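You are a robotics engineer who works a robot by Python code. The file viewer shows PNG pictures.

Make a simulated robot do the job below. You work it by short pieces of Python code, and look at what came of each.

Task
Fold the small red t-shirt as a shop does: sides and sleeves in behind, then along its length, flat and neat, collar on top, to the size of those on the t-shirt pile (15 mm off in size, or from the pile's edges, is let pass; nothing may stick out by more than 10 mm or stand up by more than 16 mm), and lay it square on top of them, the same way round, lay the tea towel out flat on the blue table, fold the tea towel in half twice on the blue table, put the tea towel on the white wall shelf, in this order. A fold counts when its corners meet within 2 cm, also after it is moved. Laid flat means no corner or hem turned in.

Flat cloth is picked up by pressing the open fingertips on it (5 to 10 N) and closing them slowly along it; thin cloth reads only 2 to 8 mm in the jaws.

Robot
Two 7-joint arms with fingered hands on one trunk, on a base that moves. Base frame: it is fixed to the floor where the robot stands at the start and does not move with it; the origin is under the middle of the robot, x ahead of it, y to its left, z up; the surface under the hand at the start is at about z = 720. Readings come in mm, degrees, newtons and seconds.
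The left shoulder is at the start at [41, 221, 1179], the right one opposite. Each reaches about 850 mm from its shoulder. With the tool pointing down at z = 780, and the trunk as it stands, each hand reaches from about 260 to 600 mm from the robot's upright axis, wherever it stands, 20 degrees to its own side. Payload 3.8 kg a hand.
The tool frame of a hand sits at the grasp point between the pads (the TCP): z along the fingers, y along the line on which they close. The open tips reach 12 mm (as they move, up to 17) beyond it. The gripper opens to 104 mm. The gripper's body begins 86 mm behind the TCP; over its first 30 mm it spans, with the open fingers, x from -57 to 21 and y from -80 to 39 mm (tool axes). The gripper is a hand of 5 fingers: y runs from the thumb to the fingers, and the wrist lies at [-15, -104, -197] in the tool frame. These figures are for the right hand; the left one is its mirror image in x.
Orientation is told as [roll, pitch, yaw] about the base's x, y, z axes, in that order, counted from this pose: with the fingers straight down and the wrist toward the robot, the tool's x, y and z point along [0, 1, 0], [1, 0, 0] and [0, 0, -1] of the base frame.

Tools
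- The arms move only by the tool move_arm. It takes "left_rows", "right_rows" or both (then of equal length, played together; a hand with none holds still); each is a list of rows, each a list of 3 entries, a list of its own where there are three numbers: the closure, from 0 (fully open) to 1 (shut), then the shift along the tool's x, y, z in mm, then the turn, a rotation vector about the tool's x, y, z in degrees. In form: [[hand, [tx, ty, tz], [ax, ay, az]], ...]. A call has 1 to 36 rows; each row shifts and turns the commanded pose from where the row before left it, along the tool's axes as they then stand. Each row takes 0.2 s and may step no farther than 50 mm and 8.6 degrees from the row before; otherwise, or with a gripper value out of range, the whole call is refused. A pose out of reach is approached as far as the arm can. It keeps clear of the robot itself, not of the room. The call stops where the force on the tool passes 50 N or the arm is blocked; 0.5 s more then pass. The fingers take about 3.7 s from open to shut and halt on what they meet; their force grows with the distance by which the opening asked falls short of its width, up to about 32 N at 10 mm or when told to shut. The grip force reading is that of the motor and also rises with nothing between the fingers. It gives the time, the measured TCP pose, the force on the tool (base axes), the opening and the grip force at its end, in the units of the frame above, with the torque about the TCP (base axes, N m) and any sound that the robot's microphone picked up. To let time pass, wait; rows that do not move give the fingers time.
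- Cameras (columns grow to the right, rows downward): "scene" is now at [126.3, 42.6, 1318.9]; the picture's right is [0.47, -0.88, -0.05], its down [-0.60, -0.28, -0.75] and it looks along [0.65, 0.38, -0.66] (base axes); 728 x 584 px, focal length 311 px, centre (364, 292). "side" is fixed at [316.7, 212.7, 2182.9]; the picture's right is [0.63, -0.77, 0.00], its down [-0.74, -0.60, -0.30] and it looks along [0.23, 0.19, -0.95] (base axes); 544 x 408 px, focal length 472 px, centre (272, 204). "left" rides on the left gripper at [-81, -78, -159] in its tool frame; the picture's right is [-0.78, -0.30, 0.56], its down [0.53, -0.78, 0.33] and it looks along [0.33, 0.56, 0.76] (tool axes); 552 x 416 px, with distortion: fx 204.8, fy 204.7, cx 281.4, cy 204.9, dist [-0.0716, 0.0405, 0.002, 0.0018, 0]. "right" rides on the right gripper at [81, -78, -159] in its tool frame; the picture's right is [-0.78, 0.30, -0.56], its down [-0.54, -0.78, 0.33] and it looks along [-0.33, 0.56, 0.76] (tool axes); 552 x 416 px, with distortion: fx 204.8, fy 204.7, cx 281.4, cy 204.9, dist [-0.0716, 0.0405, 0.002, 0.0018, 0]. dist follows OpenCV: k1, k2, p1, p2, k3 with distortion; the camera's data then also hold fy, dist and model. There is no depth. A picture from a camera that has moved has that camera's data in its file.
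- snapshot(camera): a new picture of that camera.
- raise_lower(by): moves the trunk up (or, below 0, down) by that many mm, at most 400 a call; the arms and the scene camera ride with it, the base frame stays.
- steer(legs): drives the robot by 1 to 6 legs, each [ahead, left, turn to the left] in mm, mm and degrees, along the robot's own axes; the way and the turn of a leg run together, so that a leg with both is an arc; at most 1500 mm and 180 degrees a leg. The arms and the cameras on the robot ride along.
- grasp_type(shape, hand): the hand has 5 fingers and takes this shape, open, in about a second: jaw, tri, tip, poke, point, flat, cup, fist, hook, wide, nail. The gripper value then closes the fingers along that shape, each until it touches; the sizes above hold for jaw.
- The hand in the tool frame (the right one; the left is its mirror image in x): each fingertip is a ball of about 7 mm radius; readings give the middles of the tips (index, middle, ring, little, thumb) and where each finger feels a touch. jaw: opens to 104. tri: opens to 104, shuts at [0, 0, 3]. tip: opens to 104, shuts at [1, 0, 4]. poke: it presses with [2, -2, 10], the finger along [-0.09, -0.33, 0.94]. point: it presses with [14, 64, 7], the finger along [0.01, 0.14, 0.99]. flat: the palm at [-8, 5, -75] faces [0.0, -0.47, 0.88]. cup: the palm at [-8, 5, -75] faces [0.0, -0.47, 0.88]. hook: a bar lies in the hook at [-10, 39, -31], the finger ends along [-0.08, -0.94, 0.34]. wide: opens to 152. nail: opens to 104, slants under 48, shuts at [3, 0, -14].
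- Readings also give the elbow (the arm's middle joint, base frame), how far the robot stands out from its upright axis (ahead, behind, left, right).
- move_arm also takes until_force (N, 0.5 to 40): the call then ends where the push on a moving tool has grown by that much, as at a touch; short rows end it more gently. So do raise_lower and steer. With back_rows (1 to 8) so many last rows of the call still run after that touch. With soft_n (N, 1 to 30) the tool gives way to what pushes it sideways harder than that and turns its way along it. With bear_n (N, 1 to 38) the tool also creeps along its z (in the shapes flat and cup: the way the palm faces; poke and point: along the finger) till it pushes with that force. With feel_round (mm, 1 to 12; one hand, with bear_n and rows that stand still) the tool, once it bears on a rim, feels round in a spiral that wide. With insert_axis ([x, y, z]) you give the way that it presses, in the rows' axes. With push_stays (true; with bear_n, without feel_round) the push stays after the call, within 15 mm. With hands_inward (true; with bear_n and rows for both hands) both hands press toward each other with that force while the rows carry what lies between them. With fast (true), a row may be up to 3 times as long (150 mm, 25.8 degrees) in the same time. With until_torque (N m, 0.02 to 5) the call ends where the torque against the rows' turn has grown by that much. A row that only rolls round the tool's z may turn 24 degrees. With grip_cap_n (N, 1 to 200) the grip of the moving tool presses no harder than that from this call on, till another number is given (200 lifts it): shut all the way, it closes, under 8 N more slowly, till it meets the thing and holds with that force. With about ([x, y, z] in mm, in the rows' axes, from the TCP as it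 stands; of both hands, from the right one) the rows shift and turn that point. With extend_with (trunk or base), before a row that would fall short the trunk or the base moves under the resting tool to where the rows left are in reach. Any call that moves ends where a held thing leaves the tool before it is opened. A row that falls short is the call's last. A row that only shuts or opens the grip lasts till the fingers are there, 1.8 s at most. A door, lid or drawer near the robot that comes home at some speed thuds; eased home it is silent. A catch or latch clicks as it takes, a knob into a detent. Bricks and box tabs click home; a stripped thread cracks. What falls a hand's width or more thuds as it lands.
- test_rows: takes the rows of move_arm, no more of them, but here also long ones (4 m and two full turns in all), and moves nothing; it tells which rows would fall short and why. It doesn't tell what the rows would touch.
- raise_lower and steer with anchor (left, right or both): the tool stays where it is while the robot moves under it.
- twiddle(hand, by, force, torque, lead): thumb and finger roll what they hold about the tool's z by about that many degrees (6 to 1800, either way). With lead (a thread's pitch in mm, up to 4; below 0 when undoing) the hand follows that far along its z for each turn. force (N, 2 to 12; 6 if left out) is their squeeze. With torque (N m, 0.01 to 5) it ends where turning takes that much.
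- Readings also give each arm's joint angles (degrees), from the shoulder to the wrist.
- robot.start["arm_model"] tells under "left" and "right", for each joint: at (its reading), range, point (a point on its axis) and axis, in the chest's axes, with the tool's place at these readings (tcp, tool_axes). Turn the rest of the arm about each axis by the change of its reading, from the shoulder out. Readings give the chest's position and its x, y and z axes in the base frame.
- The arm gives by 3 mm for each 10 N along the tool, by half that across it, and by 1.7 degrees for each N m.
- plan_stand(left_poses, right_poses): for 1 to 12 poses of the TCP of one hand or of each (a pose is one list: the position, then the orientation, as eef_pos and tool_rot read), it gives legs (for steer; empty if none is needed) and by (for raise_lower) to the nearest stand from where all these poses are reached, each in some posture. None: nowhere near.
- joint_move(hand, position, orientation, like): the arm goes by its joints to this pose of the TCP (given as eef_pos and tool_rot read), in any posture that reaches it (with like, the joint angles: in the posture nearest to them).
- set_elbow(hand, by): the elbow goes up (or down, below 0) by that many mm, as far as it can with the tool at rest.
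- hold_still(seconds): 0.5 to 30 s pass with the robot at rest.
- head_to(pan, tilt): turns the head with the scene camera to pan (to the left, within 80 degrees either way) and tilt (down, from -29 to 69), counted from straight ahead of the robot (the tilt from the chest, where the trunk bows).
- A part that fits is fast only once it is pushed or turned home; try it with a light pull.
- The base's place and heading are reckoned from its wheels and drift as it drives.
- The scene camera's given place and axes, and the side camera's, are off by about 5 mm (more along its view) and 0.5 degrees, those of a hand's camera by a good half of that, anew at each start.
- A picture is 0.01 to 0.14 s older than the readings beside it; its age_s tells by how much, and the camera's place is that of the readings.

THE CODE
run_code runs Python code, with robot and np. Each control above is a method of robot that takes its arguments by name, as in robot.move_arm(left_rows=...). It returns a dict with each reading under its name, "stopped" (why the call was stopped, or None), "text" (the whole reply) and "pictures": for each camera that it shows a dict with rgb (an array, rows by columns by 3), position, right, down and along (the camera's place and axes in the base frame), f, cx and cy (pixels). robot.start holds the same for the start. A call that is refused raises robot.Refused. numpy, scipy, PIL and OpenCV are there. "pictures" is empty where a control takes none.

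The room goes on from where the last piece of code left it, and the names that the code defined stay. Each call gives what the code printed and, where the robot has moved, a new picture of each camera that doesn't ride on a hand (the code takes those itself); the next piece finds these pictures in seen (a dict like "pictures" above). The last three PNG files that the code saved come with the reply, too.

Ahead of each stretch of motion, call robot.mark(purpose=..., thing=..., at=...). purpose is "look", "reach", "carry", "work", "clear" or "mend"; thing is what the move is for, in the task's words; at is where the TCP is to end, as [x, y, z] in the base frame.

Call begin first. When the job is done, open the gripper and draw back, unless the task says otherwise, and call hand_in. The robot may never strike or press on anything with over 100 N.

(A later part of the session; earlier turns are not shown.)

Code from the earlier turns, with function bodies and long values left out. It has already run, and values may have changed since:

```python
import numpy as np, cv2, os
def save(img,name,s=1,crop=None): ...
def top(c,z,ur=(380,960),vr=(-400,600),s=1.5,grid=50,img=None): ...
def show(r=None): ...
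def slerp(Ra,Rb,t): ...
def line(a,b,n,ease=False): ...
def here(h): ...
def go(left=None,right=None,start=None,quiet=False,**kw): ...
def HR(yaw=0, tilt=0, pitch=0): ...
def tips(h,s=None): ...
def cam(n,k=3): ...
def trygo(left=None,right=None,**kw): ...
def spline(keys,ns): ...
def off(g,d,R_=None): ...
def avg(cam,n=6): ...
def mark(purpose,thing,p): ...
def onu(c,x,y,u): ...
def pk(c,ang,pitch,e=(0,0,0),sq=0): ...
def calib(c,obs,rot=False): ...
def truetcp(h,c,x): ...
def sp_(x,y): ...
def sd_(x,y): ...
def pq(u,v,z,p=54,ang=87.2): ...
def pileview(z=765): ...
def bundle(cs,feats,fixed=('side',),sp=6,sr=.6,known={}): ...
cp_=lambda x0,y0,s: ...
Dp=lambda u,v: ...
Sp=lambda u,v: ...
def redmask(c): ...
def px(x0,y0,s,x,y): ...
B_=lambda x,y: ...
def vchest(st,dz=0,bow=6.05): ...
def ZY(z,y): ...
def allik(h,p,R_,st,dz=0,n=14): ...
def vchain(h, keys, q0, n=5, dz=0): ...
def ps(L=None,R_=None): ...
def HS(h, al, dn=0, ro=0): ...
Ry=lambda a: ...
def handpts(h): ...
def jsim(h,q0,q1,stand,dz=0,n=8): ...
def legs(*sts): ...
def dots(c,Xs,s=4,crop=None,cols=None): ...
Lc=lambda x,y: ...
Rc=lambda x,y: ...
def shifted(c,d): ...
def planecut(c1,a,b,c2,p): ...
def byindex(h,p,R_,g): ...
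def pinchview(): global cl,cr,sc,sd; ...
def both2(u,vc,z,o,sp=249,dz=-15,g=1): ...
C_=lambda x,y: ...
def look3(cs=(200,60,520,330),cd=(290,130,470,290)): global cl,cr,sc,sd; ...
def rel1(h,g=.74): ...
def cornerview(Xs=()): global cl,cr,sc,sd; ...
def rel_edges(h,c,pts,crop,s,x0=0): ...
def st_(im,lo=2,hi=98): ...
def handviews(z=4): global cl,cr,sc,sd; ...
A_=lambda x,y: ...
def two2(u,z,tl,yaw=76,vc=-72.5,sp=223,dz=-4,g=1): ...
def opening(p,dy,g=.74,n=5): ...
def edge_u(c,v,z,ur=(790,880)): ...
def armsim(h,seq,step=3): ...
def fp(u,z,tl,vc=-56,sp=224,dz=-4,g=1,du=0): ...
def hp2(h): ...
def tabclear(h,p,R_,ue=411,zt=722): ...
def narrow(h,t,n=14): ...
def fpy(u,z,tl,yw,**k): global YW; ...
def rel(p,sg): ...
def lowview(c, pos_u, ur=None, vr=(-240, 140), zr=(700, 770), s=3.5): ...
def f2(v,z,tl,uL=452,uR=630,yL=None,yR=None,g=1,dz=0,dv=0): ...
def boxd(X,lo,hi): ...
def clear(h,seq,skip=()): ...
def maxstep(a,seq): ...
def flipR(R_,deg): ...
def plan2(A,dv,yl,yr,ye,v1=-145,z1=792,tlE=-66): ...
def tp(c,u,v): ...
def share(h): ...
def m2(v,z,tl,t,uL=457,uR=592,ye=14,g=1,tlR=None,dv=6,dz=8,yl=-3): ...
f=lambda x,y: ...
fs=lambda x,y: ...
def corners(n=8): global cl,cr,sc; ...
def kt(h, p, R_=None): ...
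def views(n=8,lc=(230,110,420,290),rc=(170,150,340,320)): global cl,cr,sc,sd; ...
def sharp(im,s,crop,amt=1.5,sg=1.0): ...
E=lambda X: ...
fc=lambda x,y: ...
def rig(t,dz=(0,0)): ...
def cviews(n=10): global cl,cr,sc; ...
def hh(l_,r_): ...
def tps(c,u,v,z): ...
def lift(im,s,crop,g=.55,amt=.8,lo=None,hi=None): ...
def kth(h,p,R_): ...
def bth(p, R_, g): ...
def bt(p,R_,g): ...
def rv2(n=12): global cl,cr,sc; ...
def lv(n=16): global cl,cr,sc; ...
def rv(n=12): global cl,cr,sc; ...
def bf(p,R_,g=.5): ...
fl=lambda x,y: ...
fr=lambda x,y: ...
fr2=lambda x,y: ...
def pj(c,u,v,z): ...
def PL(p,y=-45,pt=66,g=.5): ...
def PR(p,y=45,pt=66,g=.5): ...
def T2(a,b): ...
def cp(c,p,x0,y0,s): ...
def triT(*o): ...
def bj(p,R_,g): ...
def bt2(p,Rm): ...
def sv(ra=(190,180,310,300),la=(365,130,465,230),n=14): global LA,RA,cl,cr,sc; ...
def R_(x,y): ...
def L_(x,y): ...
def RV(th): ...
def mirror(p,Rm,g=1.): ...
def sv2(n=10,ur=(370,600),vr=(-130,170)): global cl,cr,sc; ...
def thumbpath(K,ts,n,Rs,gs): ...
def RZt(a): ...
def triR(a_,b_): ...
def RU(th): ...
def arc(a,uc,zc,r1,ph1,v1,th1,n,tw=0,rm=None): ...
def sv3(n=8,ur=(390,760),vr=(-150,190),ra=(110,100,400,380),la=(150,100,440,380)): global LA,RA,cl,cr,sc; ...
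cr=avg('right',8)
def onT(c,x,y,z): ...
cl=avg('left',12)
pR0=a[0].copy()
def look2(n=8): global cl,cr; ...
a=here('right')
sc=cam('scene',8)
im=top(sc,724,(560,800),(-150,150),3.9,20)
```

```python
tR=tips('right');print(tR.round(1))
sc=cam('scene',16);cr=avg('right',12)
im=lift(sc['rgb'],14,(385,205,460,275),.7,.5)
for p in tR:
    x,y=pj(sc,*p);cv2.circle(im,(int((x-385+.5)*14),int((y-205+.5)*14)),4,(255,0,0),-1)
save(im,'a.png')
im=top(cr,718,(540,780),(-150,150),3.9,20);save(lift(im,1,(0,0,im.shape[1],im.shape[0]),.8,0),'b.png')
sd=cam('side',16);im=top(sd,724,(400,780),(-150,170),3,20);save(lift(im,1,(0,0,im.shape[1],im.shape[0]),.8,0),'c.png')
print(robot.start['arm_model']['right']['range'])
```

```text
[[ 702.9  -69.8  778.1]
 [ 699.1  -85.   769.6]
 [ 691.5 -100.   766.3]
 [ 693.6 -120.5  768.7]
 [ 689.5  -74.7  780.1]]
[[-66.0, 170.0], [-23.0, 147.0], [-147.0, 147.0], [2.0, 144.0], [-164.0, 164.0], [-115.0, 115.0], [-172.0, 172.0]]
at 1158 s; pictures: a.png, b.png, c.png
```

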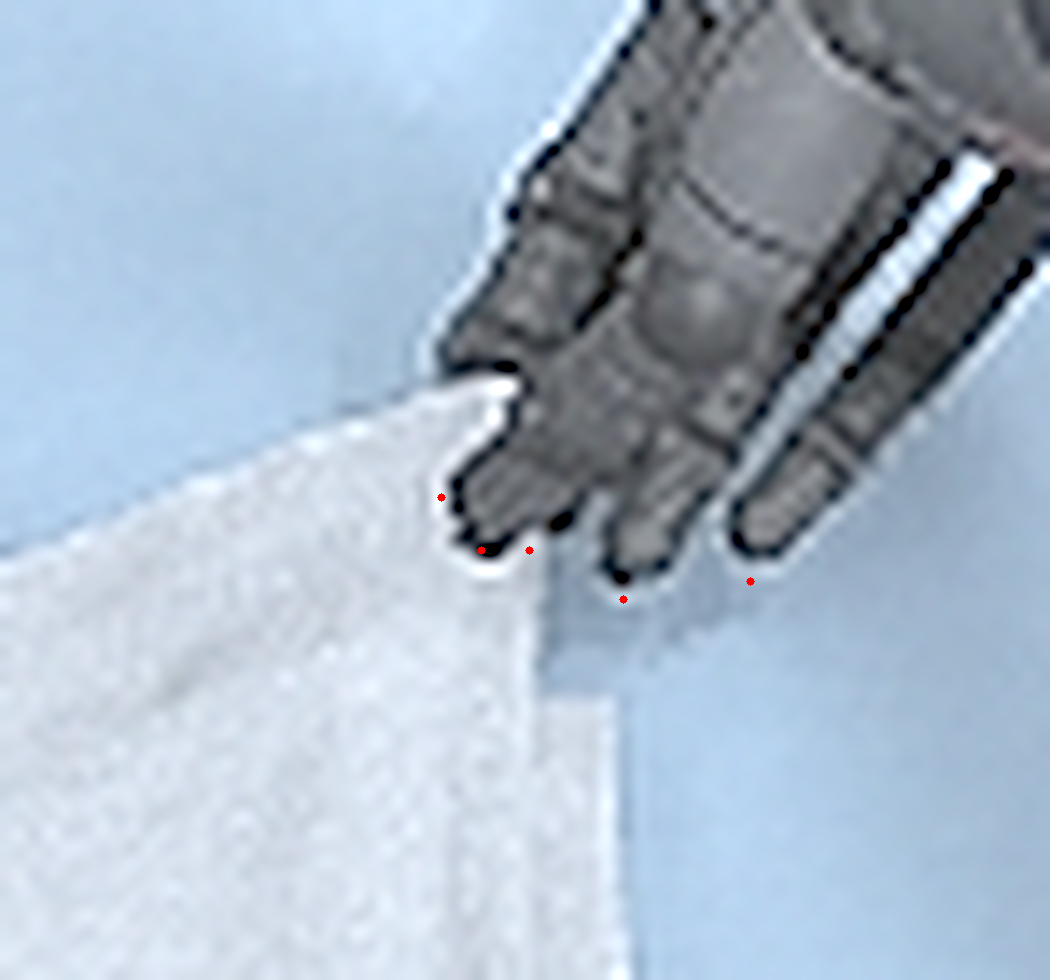

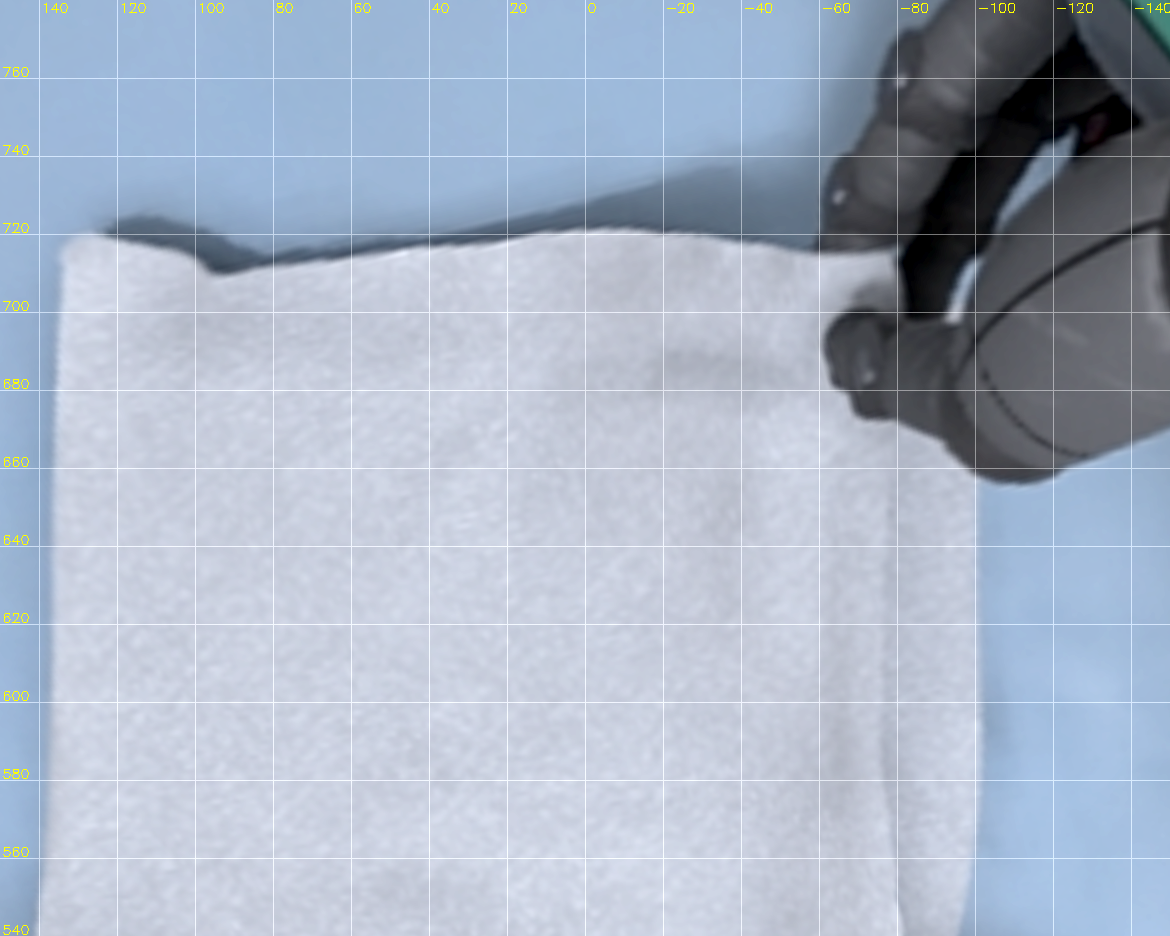

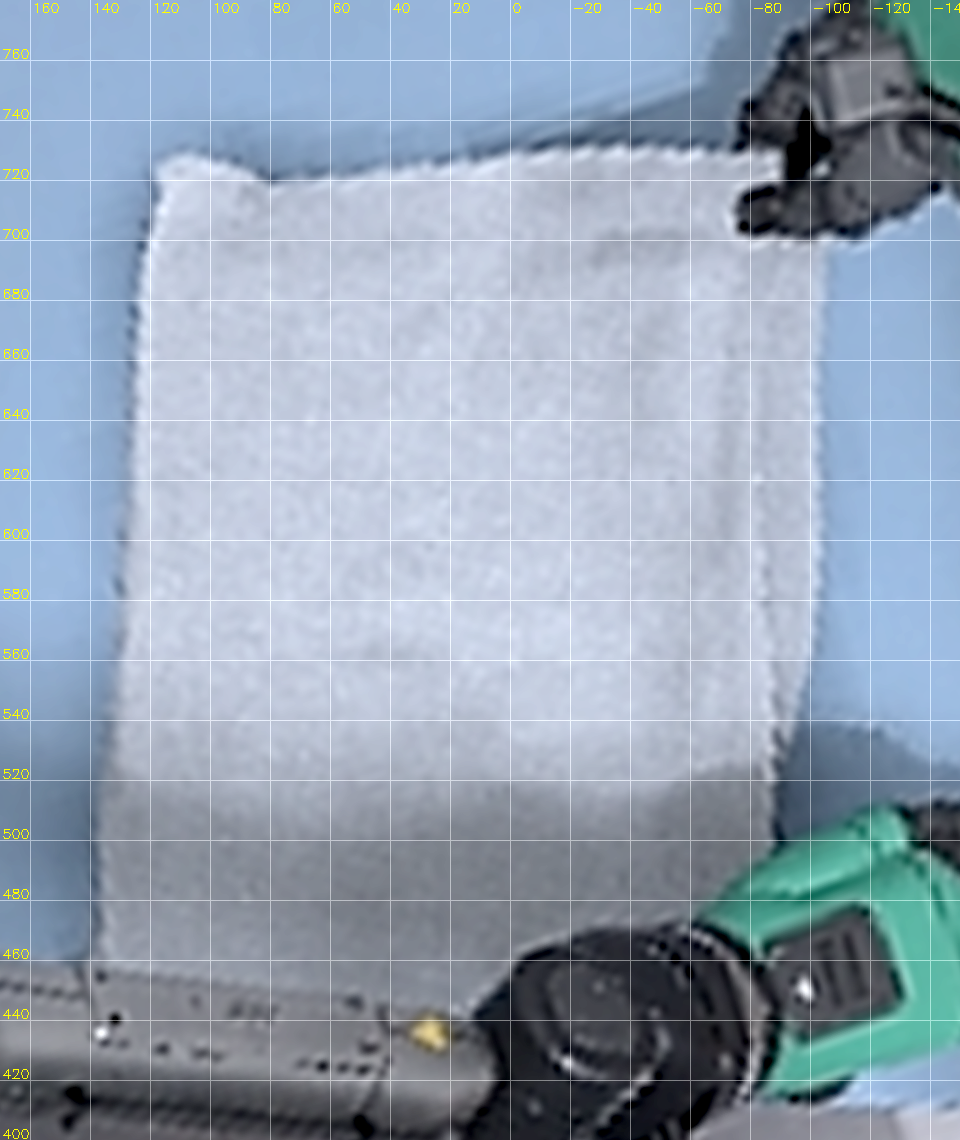

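```python
def tipat(h,i,p,R_,g=None):
    a=here(h);t=a[1].T@(tips(h)[i]-a[0]);return (np.array(p,float)-R_@t,R_,a[2] if g is None else g)
a=here('right');Rq=HR(-5.6,33,-22)
k1=tipat('right',2,(660,-94,733),Rq);k2=tipat('right',2,(660,-94,718),Rq)
loc=(tips('right')-a[0])@a[1]
print((k2[0]+loc@Rq.T).round(1))
km=tipat('right',2,(678,-97,748),slerp(a[1],Rq,.55))
s=spline([a,km,k1],[3,4]);print(maxstep(a,s))
mark('work','tea towel',k2[0])
if trygo(None,s,quiet=True):
    show();print(tips('right').round(1))
    sc=cam('scene',12);cr=avg('right',8)
    im=lift(sc['rgb'],14,(385,225,460,295),.7,.5);save(im,'a.png')
    save(lift(cr['rgb'],6,(150,170,350,370),.8,.7),'b.png')
```

```text
[[ 672.9  -65.3  732. ]
 [ 668.3  -79.5  722.3]
 [ 660.   -94.   718. ]
 [ 661.5 -114.6  718.4]
 [ 659.5  -70.1  734.1]]
(np.float64(8.4), np.float64(1.1))
t 1160.1 stopped None
  left T [ 442.8 -124.3  742.1] rpyT [  0.   -9.6 -69.6] F [ 1.  -0.5  6.3] w 72.5 gf 0.2 q [  83.    7. -123.   93.   19.  -23.   69.] elb [ 404.  282. 1102.]
  right T [665.9 -72.1 748.1] rpyT [32.9 21.9 -5.8] F [-0.2  0.5  0.7] w 4.7 gf 4.5 q [ 35.  13. -15.  67.  40. -68.  28.] elb [ 289. -230.  946.]
[[ 673.3  -65.5  747.1]
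 [ 668.6  -79.7  737.4]
 [ 660.3  -94.1  733.1]
 [ 661.8 -114.8  733.5]
 [ 659.   -70.9  749.8]]
at 1160 s; pictures: scene, side, a.png, b.png
```

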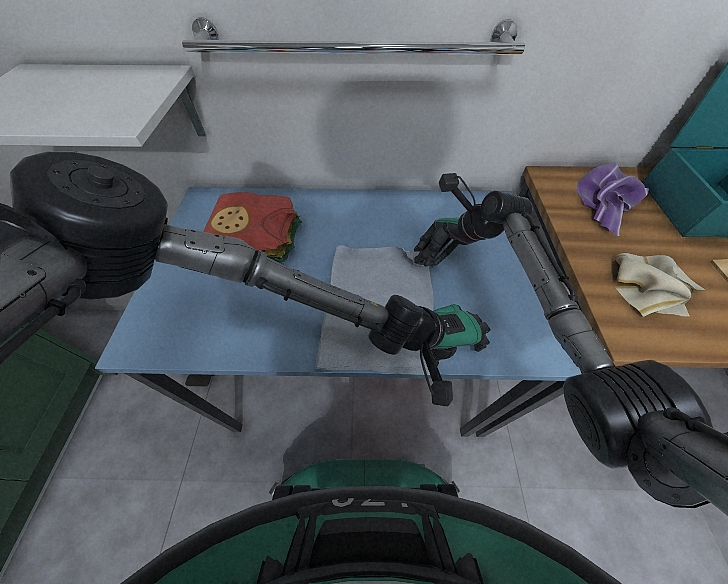

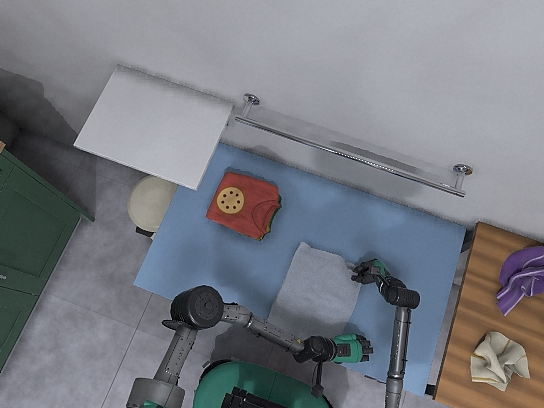

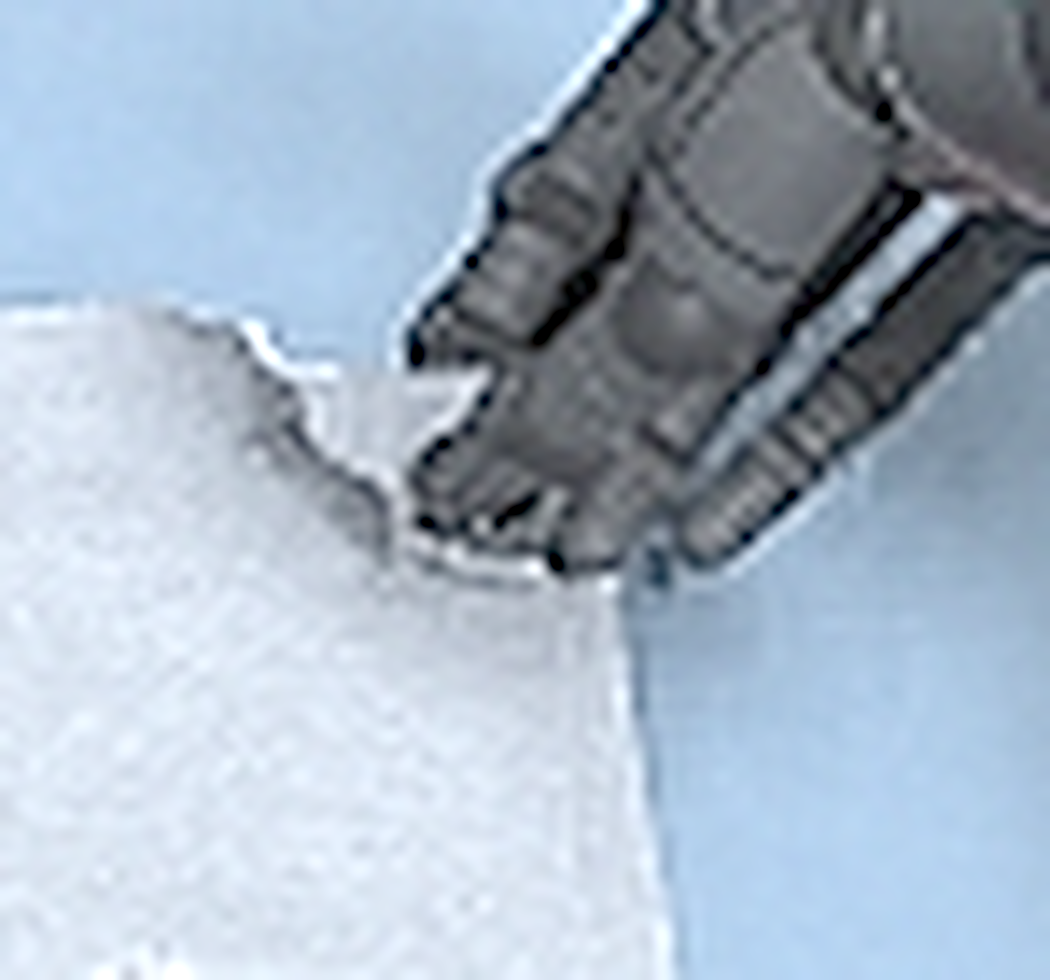

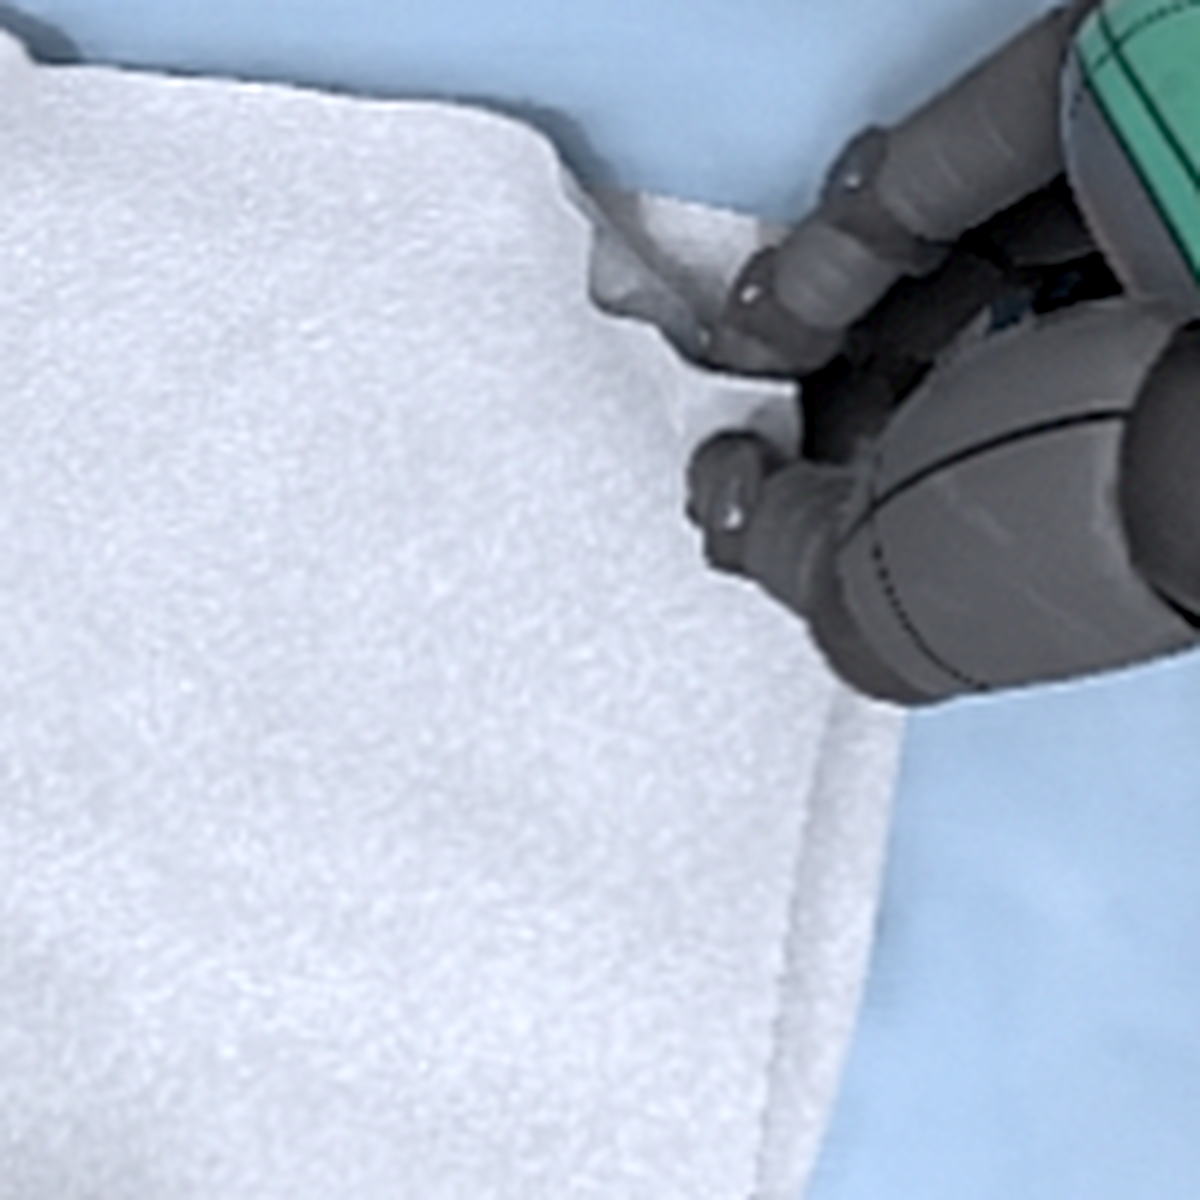

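```python
a=here('right')
k2=tipat('right',2,(666,-94,717),Rq)
go(None,line(a,k2,10),until_force=3)
print(tips('right').round(1))
a=here('right')
go(None,[off(a,(0,0,-.7)),off(a,(0,0,-1.3)),off(a,(0,0,-1.3)),off(a,(0,0,-1.3))])
print(tips('right').round(1))
sc=cam('scene',12);cr=avg('right',8)
im=lift(sc['rgb'],14,(385,225,460,295),.7,.5);save(im,'a.png')
save(lift(cr['rgb'],6,(150,170,350,370),.8,.7),'b.png')
```

```text
t 1162.7 stopped stopped in row 10 (right hand): the force on the tool changed by as much as was asked; the commanded pose now lies on the row's line, as far along as the tool got
  left T [ 442.6 -124.3  742.1] rpyT [  0.   -9.7 -69.6] F [ 1.2 -0.8  6.2] w 72.2 gf 0.1 q [  83.    7. -123.   93.   19.  -23.   69.] elb [ 404.  283. 1102.]
  right T [671.2 -72.2 735.5] rpyT [32.8 21.9 -5.8] F [-0.9  0.2  2.2] w 4.7 gf 4.3 q [ 36.  12. -15.  63.  40. -66.  26.] elb [ 295. -225.  950.]
[[ 678.6  -65.6  734.5]
 [ 673.9  -79.8  724.8]
 [ 664.7  -95.3  721.8]
 [ 667.1 -114.9  721. ]
 [ 664.3  -71.1  737.2]]
t 1163.7 stopped None
  left T [ 442.9 -124.6  742.1] rpyT [  0.   -9.7 -69.6] F [ 1.5 -0.4  7.2] w 72.2 gf 0.0 q [  83.    7. -122.   93.   19.  -23.   69.] elb [ 404.  282. 1101.]
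  right T [671.  -71.9 734.8] rpyT [32.7 21.7 -5.8] F [-0.   0.5  4. ] w 4.7 gf 3.6 q [ 36.  12. -15.  63.  40. -66.  26.] elb [ 295. -225.  949.]
[[ 678.4  -65.3  733.8]
 [ 673.7  -79.5  724.1]
 [ 664.6  -95.1  721.2]
 [ 666.9 -114.6  720.4]
 [ 664.1  -70.8  736.5]]
at 1164 s; pictures: scene, side, a.png, b.png
```

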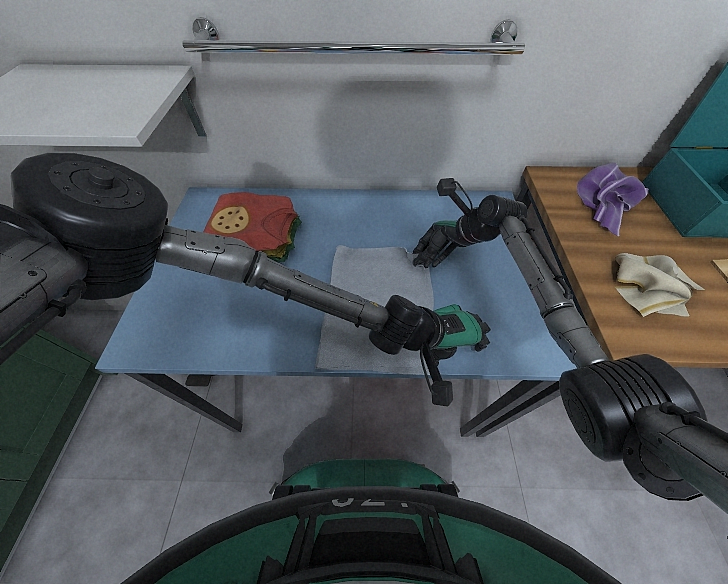

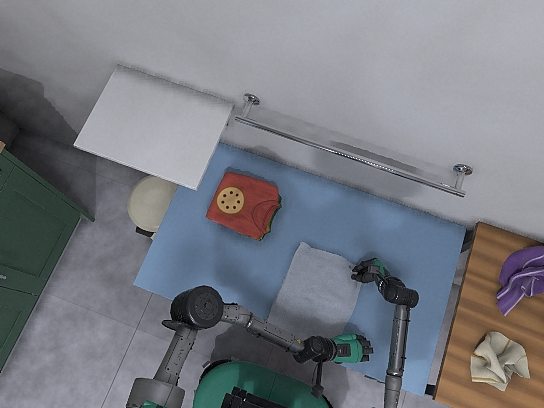

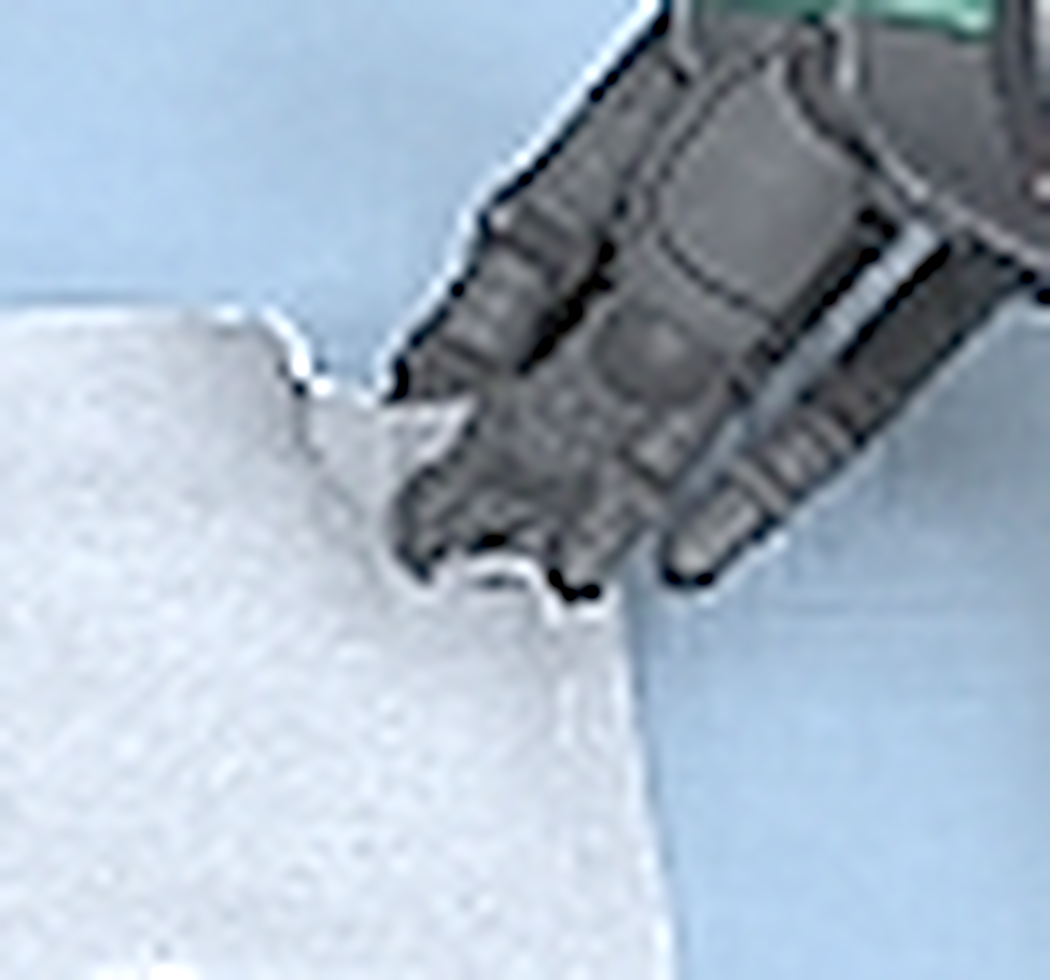

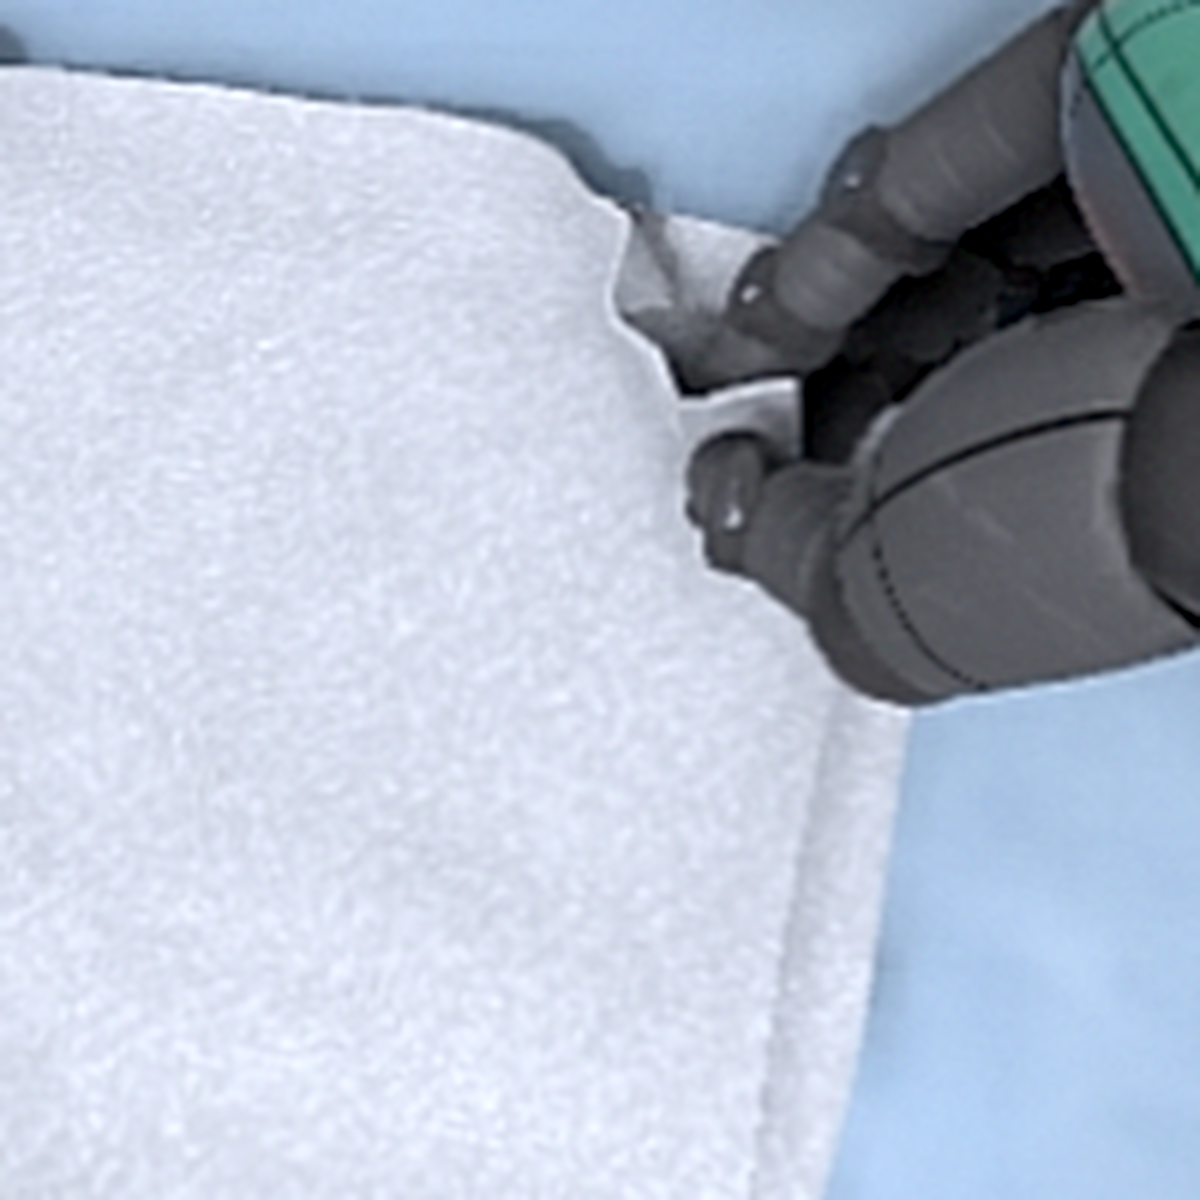

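```python
a=here('left');pL0=tips('left')[4].copy()
mark('work','tea towel',a[0]+[-12,8,0])
seq=[a]*3+line(a,off(a,(-7,4,0)),6)
go(seq,bear_n=2.5)
print((tips('left')[4]-pL0).round(1))
cl=avg('left',10);cr=avg('right',8)
save(lift(cl['rgb'],8,(230,250,370,370),.8,.7),'a.png');save(lift(cr['rgb'],6,(150,170,350,370),.8,.7),'b.png')
```

```text
t 1165.7 stopped None
  left T [ 436.1 -120.   742.2] rpyT [  0.1  -9.9 -69.7] F [ 1.8 -0.6  2.4] w 71.8 gf 0.1 q [  82.    8. -122.   95.   17.  -24.   69.] elb [ 402.  290. 1098.]
  right T [670.8 -72.1 734.5] rpyT [32.7 21.8 -5.8] F [-0.7  0.2  3.7] w 4.7 gf 4.4 q [ 36.  12. -15.  63.  40. -66.  26.] elb [ 295. -226.  949.]
[-7.   3.8  0.3]
at 1166 s; pictures: scene, side, a.png, b.png
```

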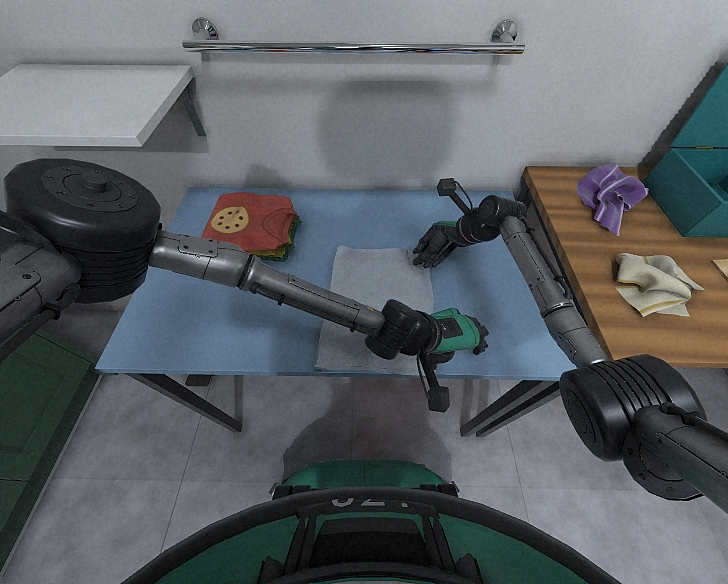

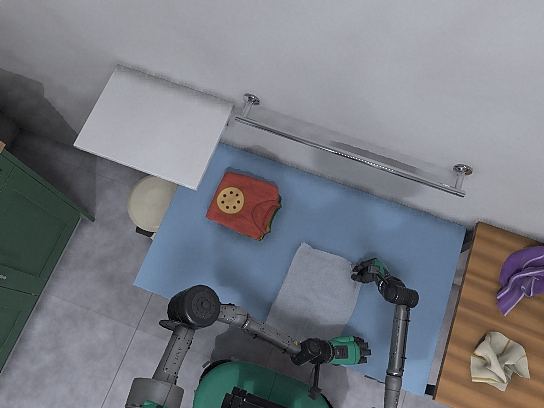

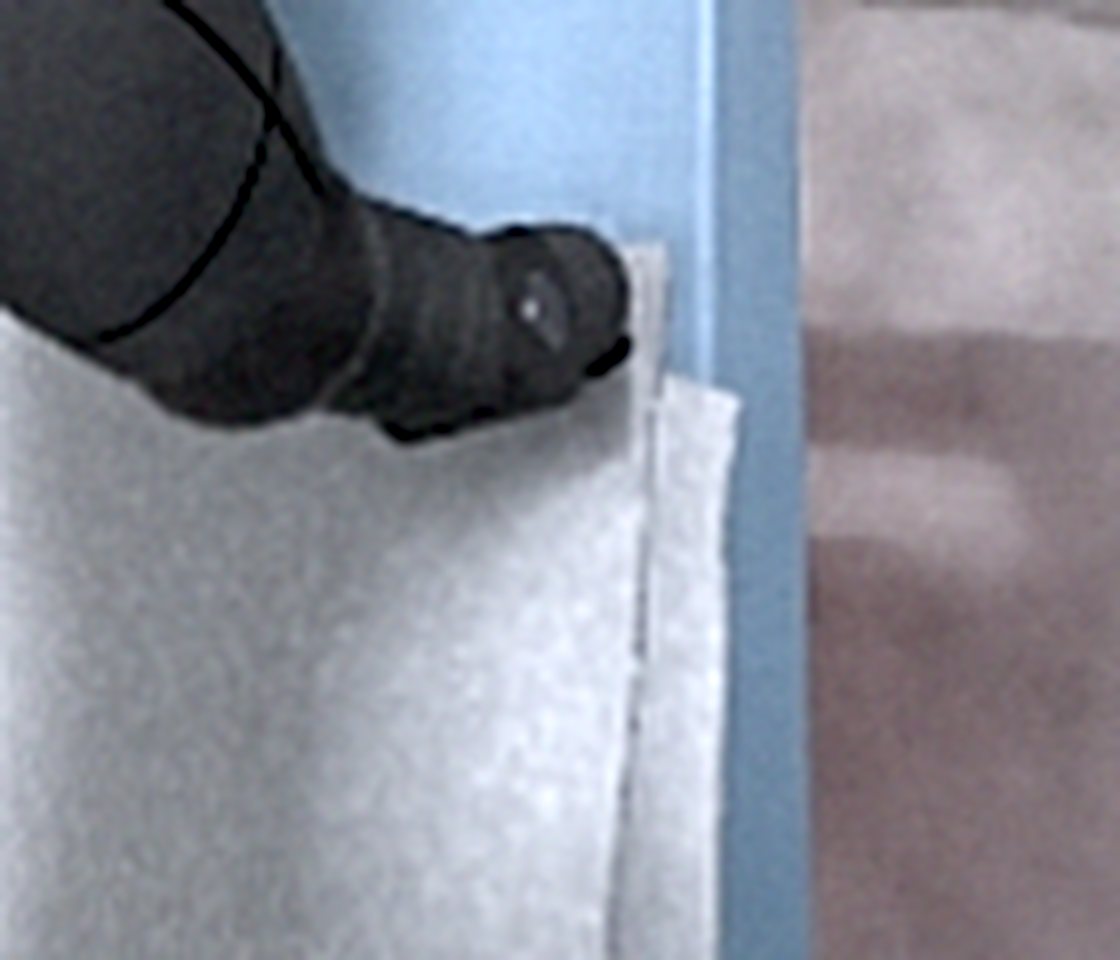

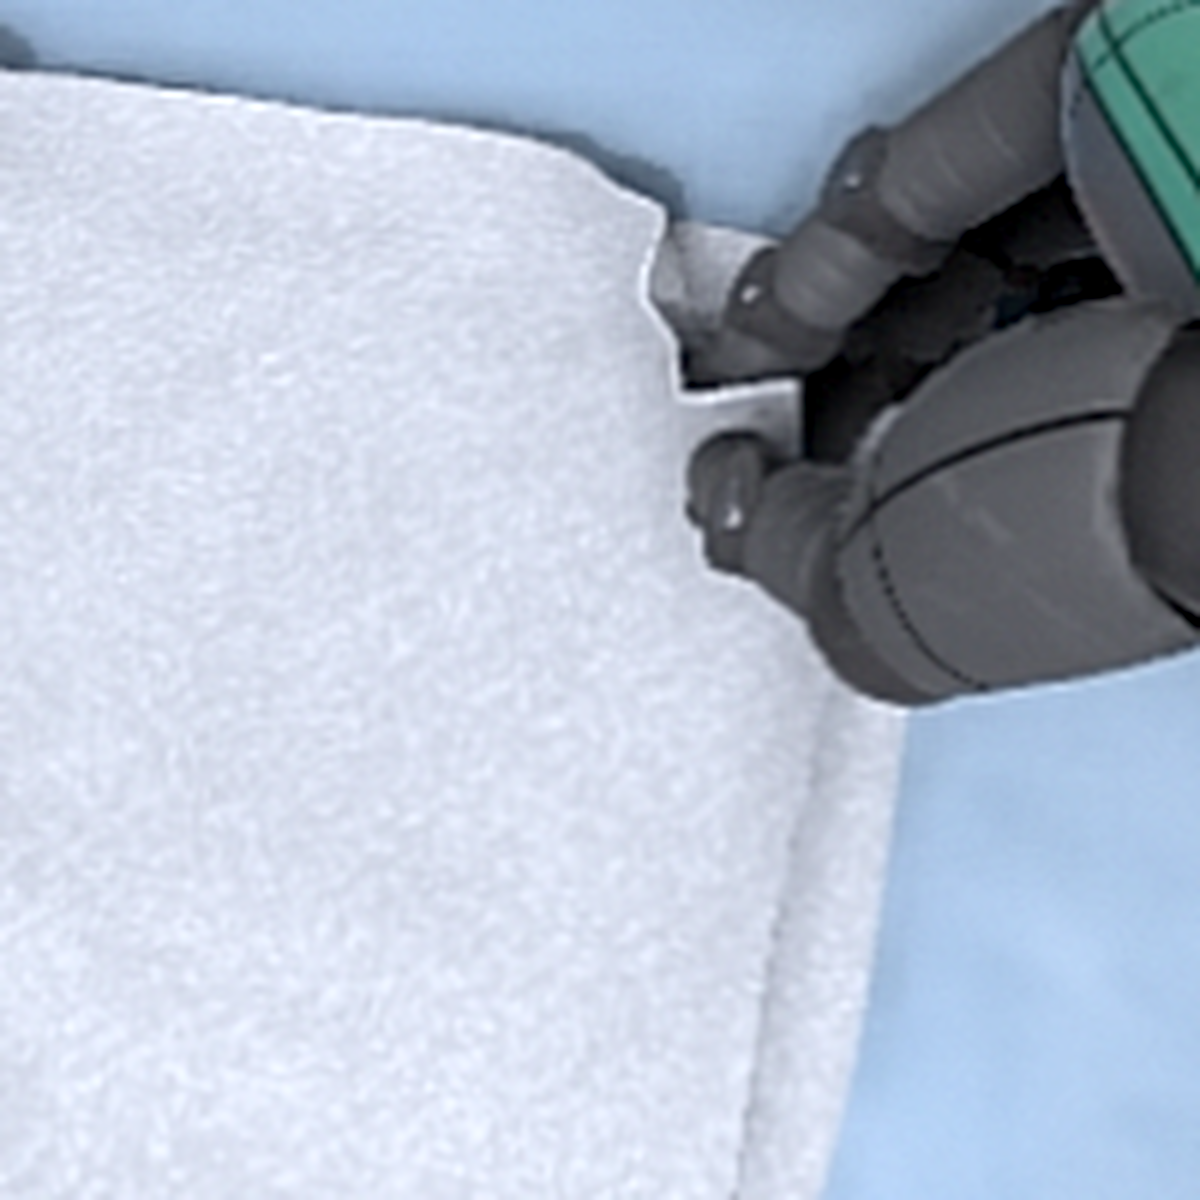

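```python
a=here('left')
seq=line(a,off(a,(-6.5,2.5,0)),6)
go(seq,bear_n=2)
print((tips('left')[4]-pL0).round(1),tips('left')[4].round(1))
cl=avg('left',10);cr=avg('right',8)
save(lift(cl['rgb'],8,(230,250,370,370),.8,.7),'a.png');save(lift(cr['rgb'],6,(150,170,350,370),.8,.7),'b.png')
im=top(cl,726,(390,520),(-120,40),7,10);save(lift(im,1,(0,0,im.shape[1],im.shape[0]),.8,0),'c.png')
```

```text
t 1167.4 stopped None
  left T [ 428.7 -116.3  742.6] rpyT [  0.1  -9.9 -69.6] F [ 1.5 -0.8  1.5] w 73.3 gf 0.1 q [  81.    9. -122.   97.   16.  -25.   69.] elb [ 401.  295. 1095.]
  right T [670.7 -72.  734.4] rpyT [32.7 21.8 -5.8] F [-0.8  0.3  3.8] w 4.7 gf 4.0 q [ 36.  12. -15.  63.  40. -66.  26.] elb [ 295. -226.  949.]
[-14.6   8.5   0.9] [413.2 -75.  732.4]
at 1168 s; pictures: scene, side, a.png, b.png, c.png
```

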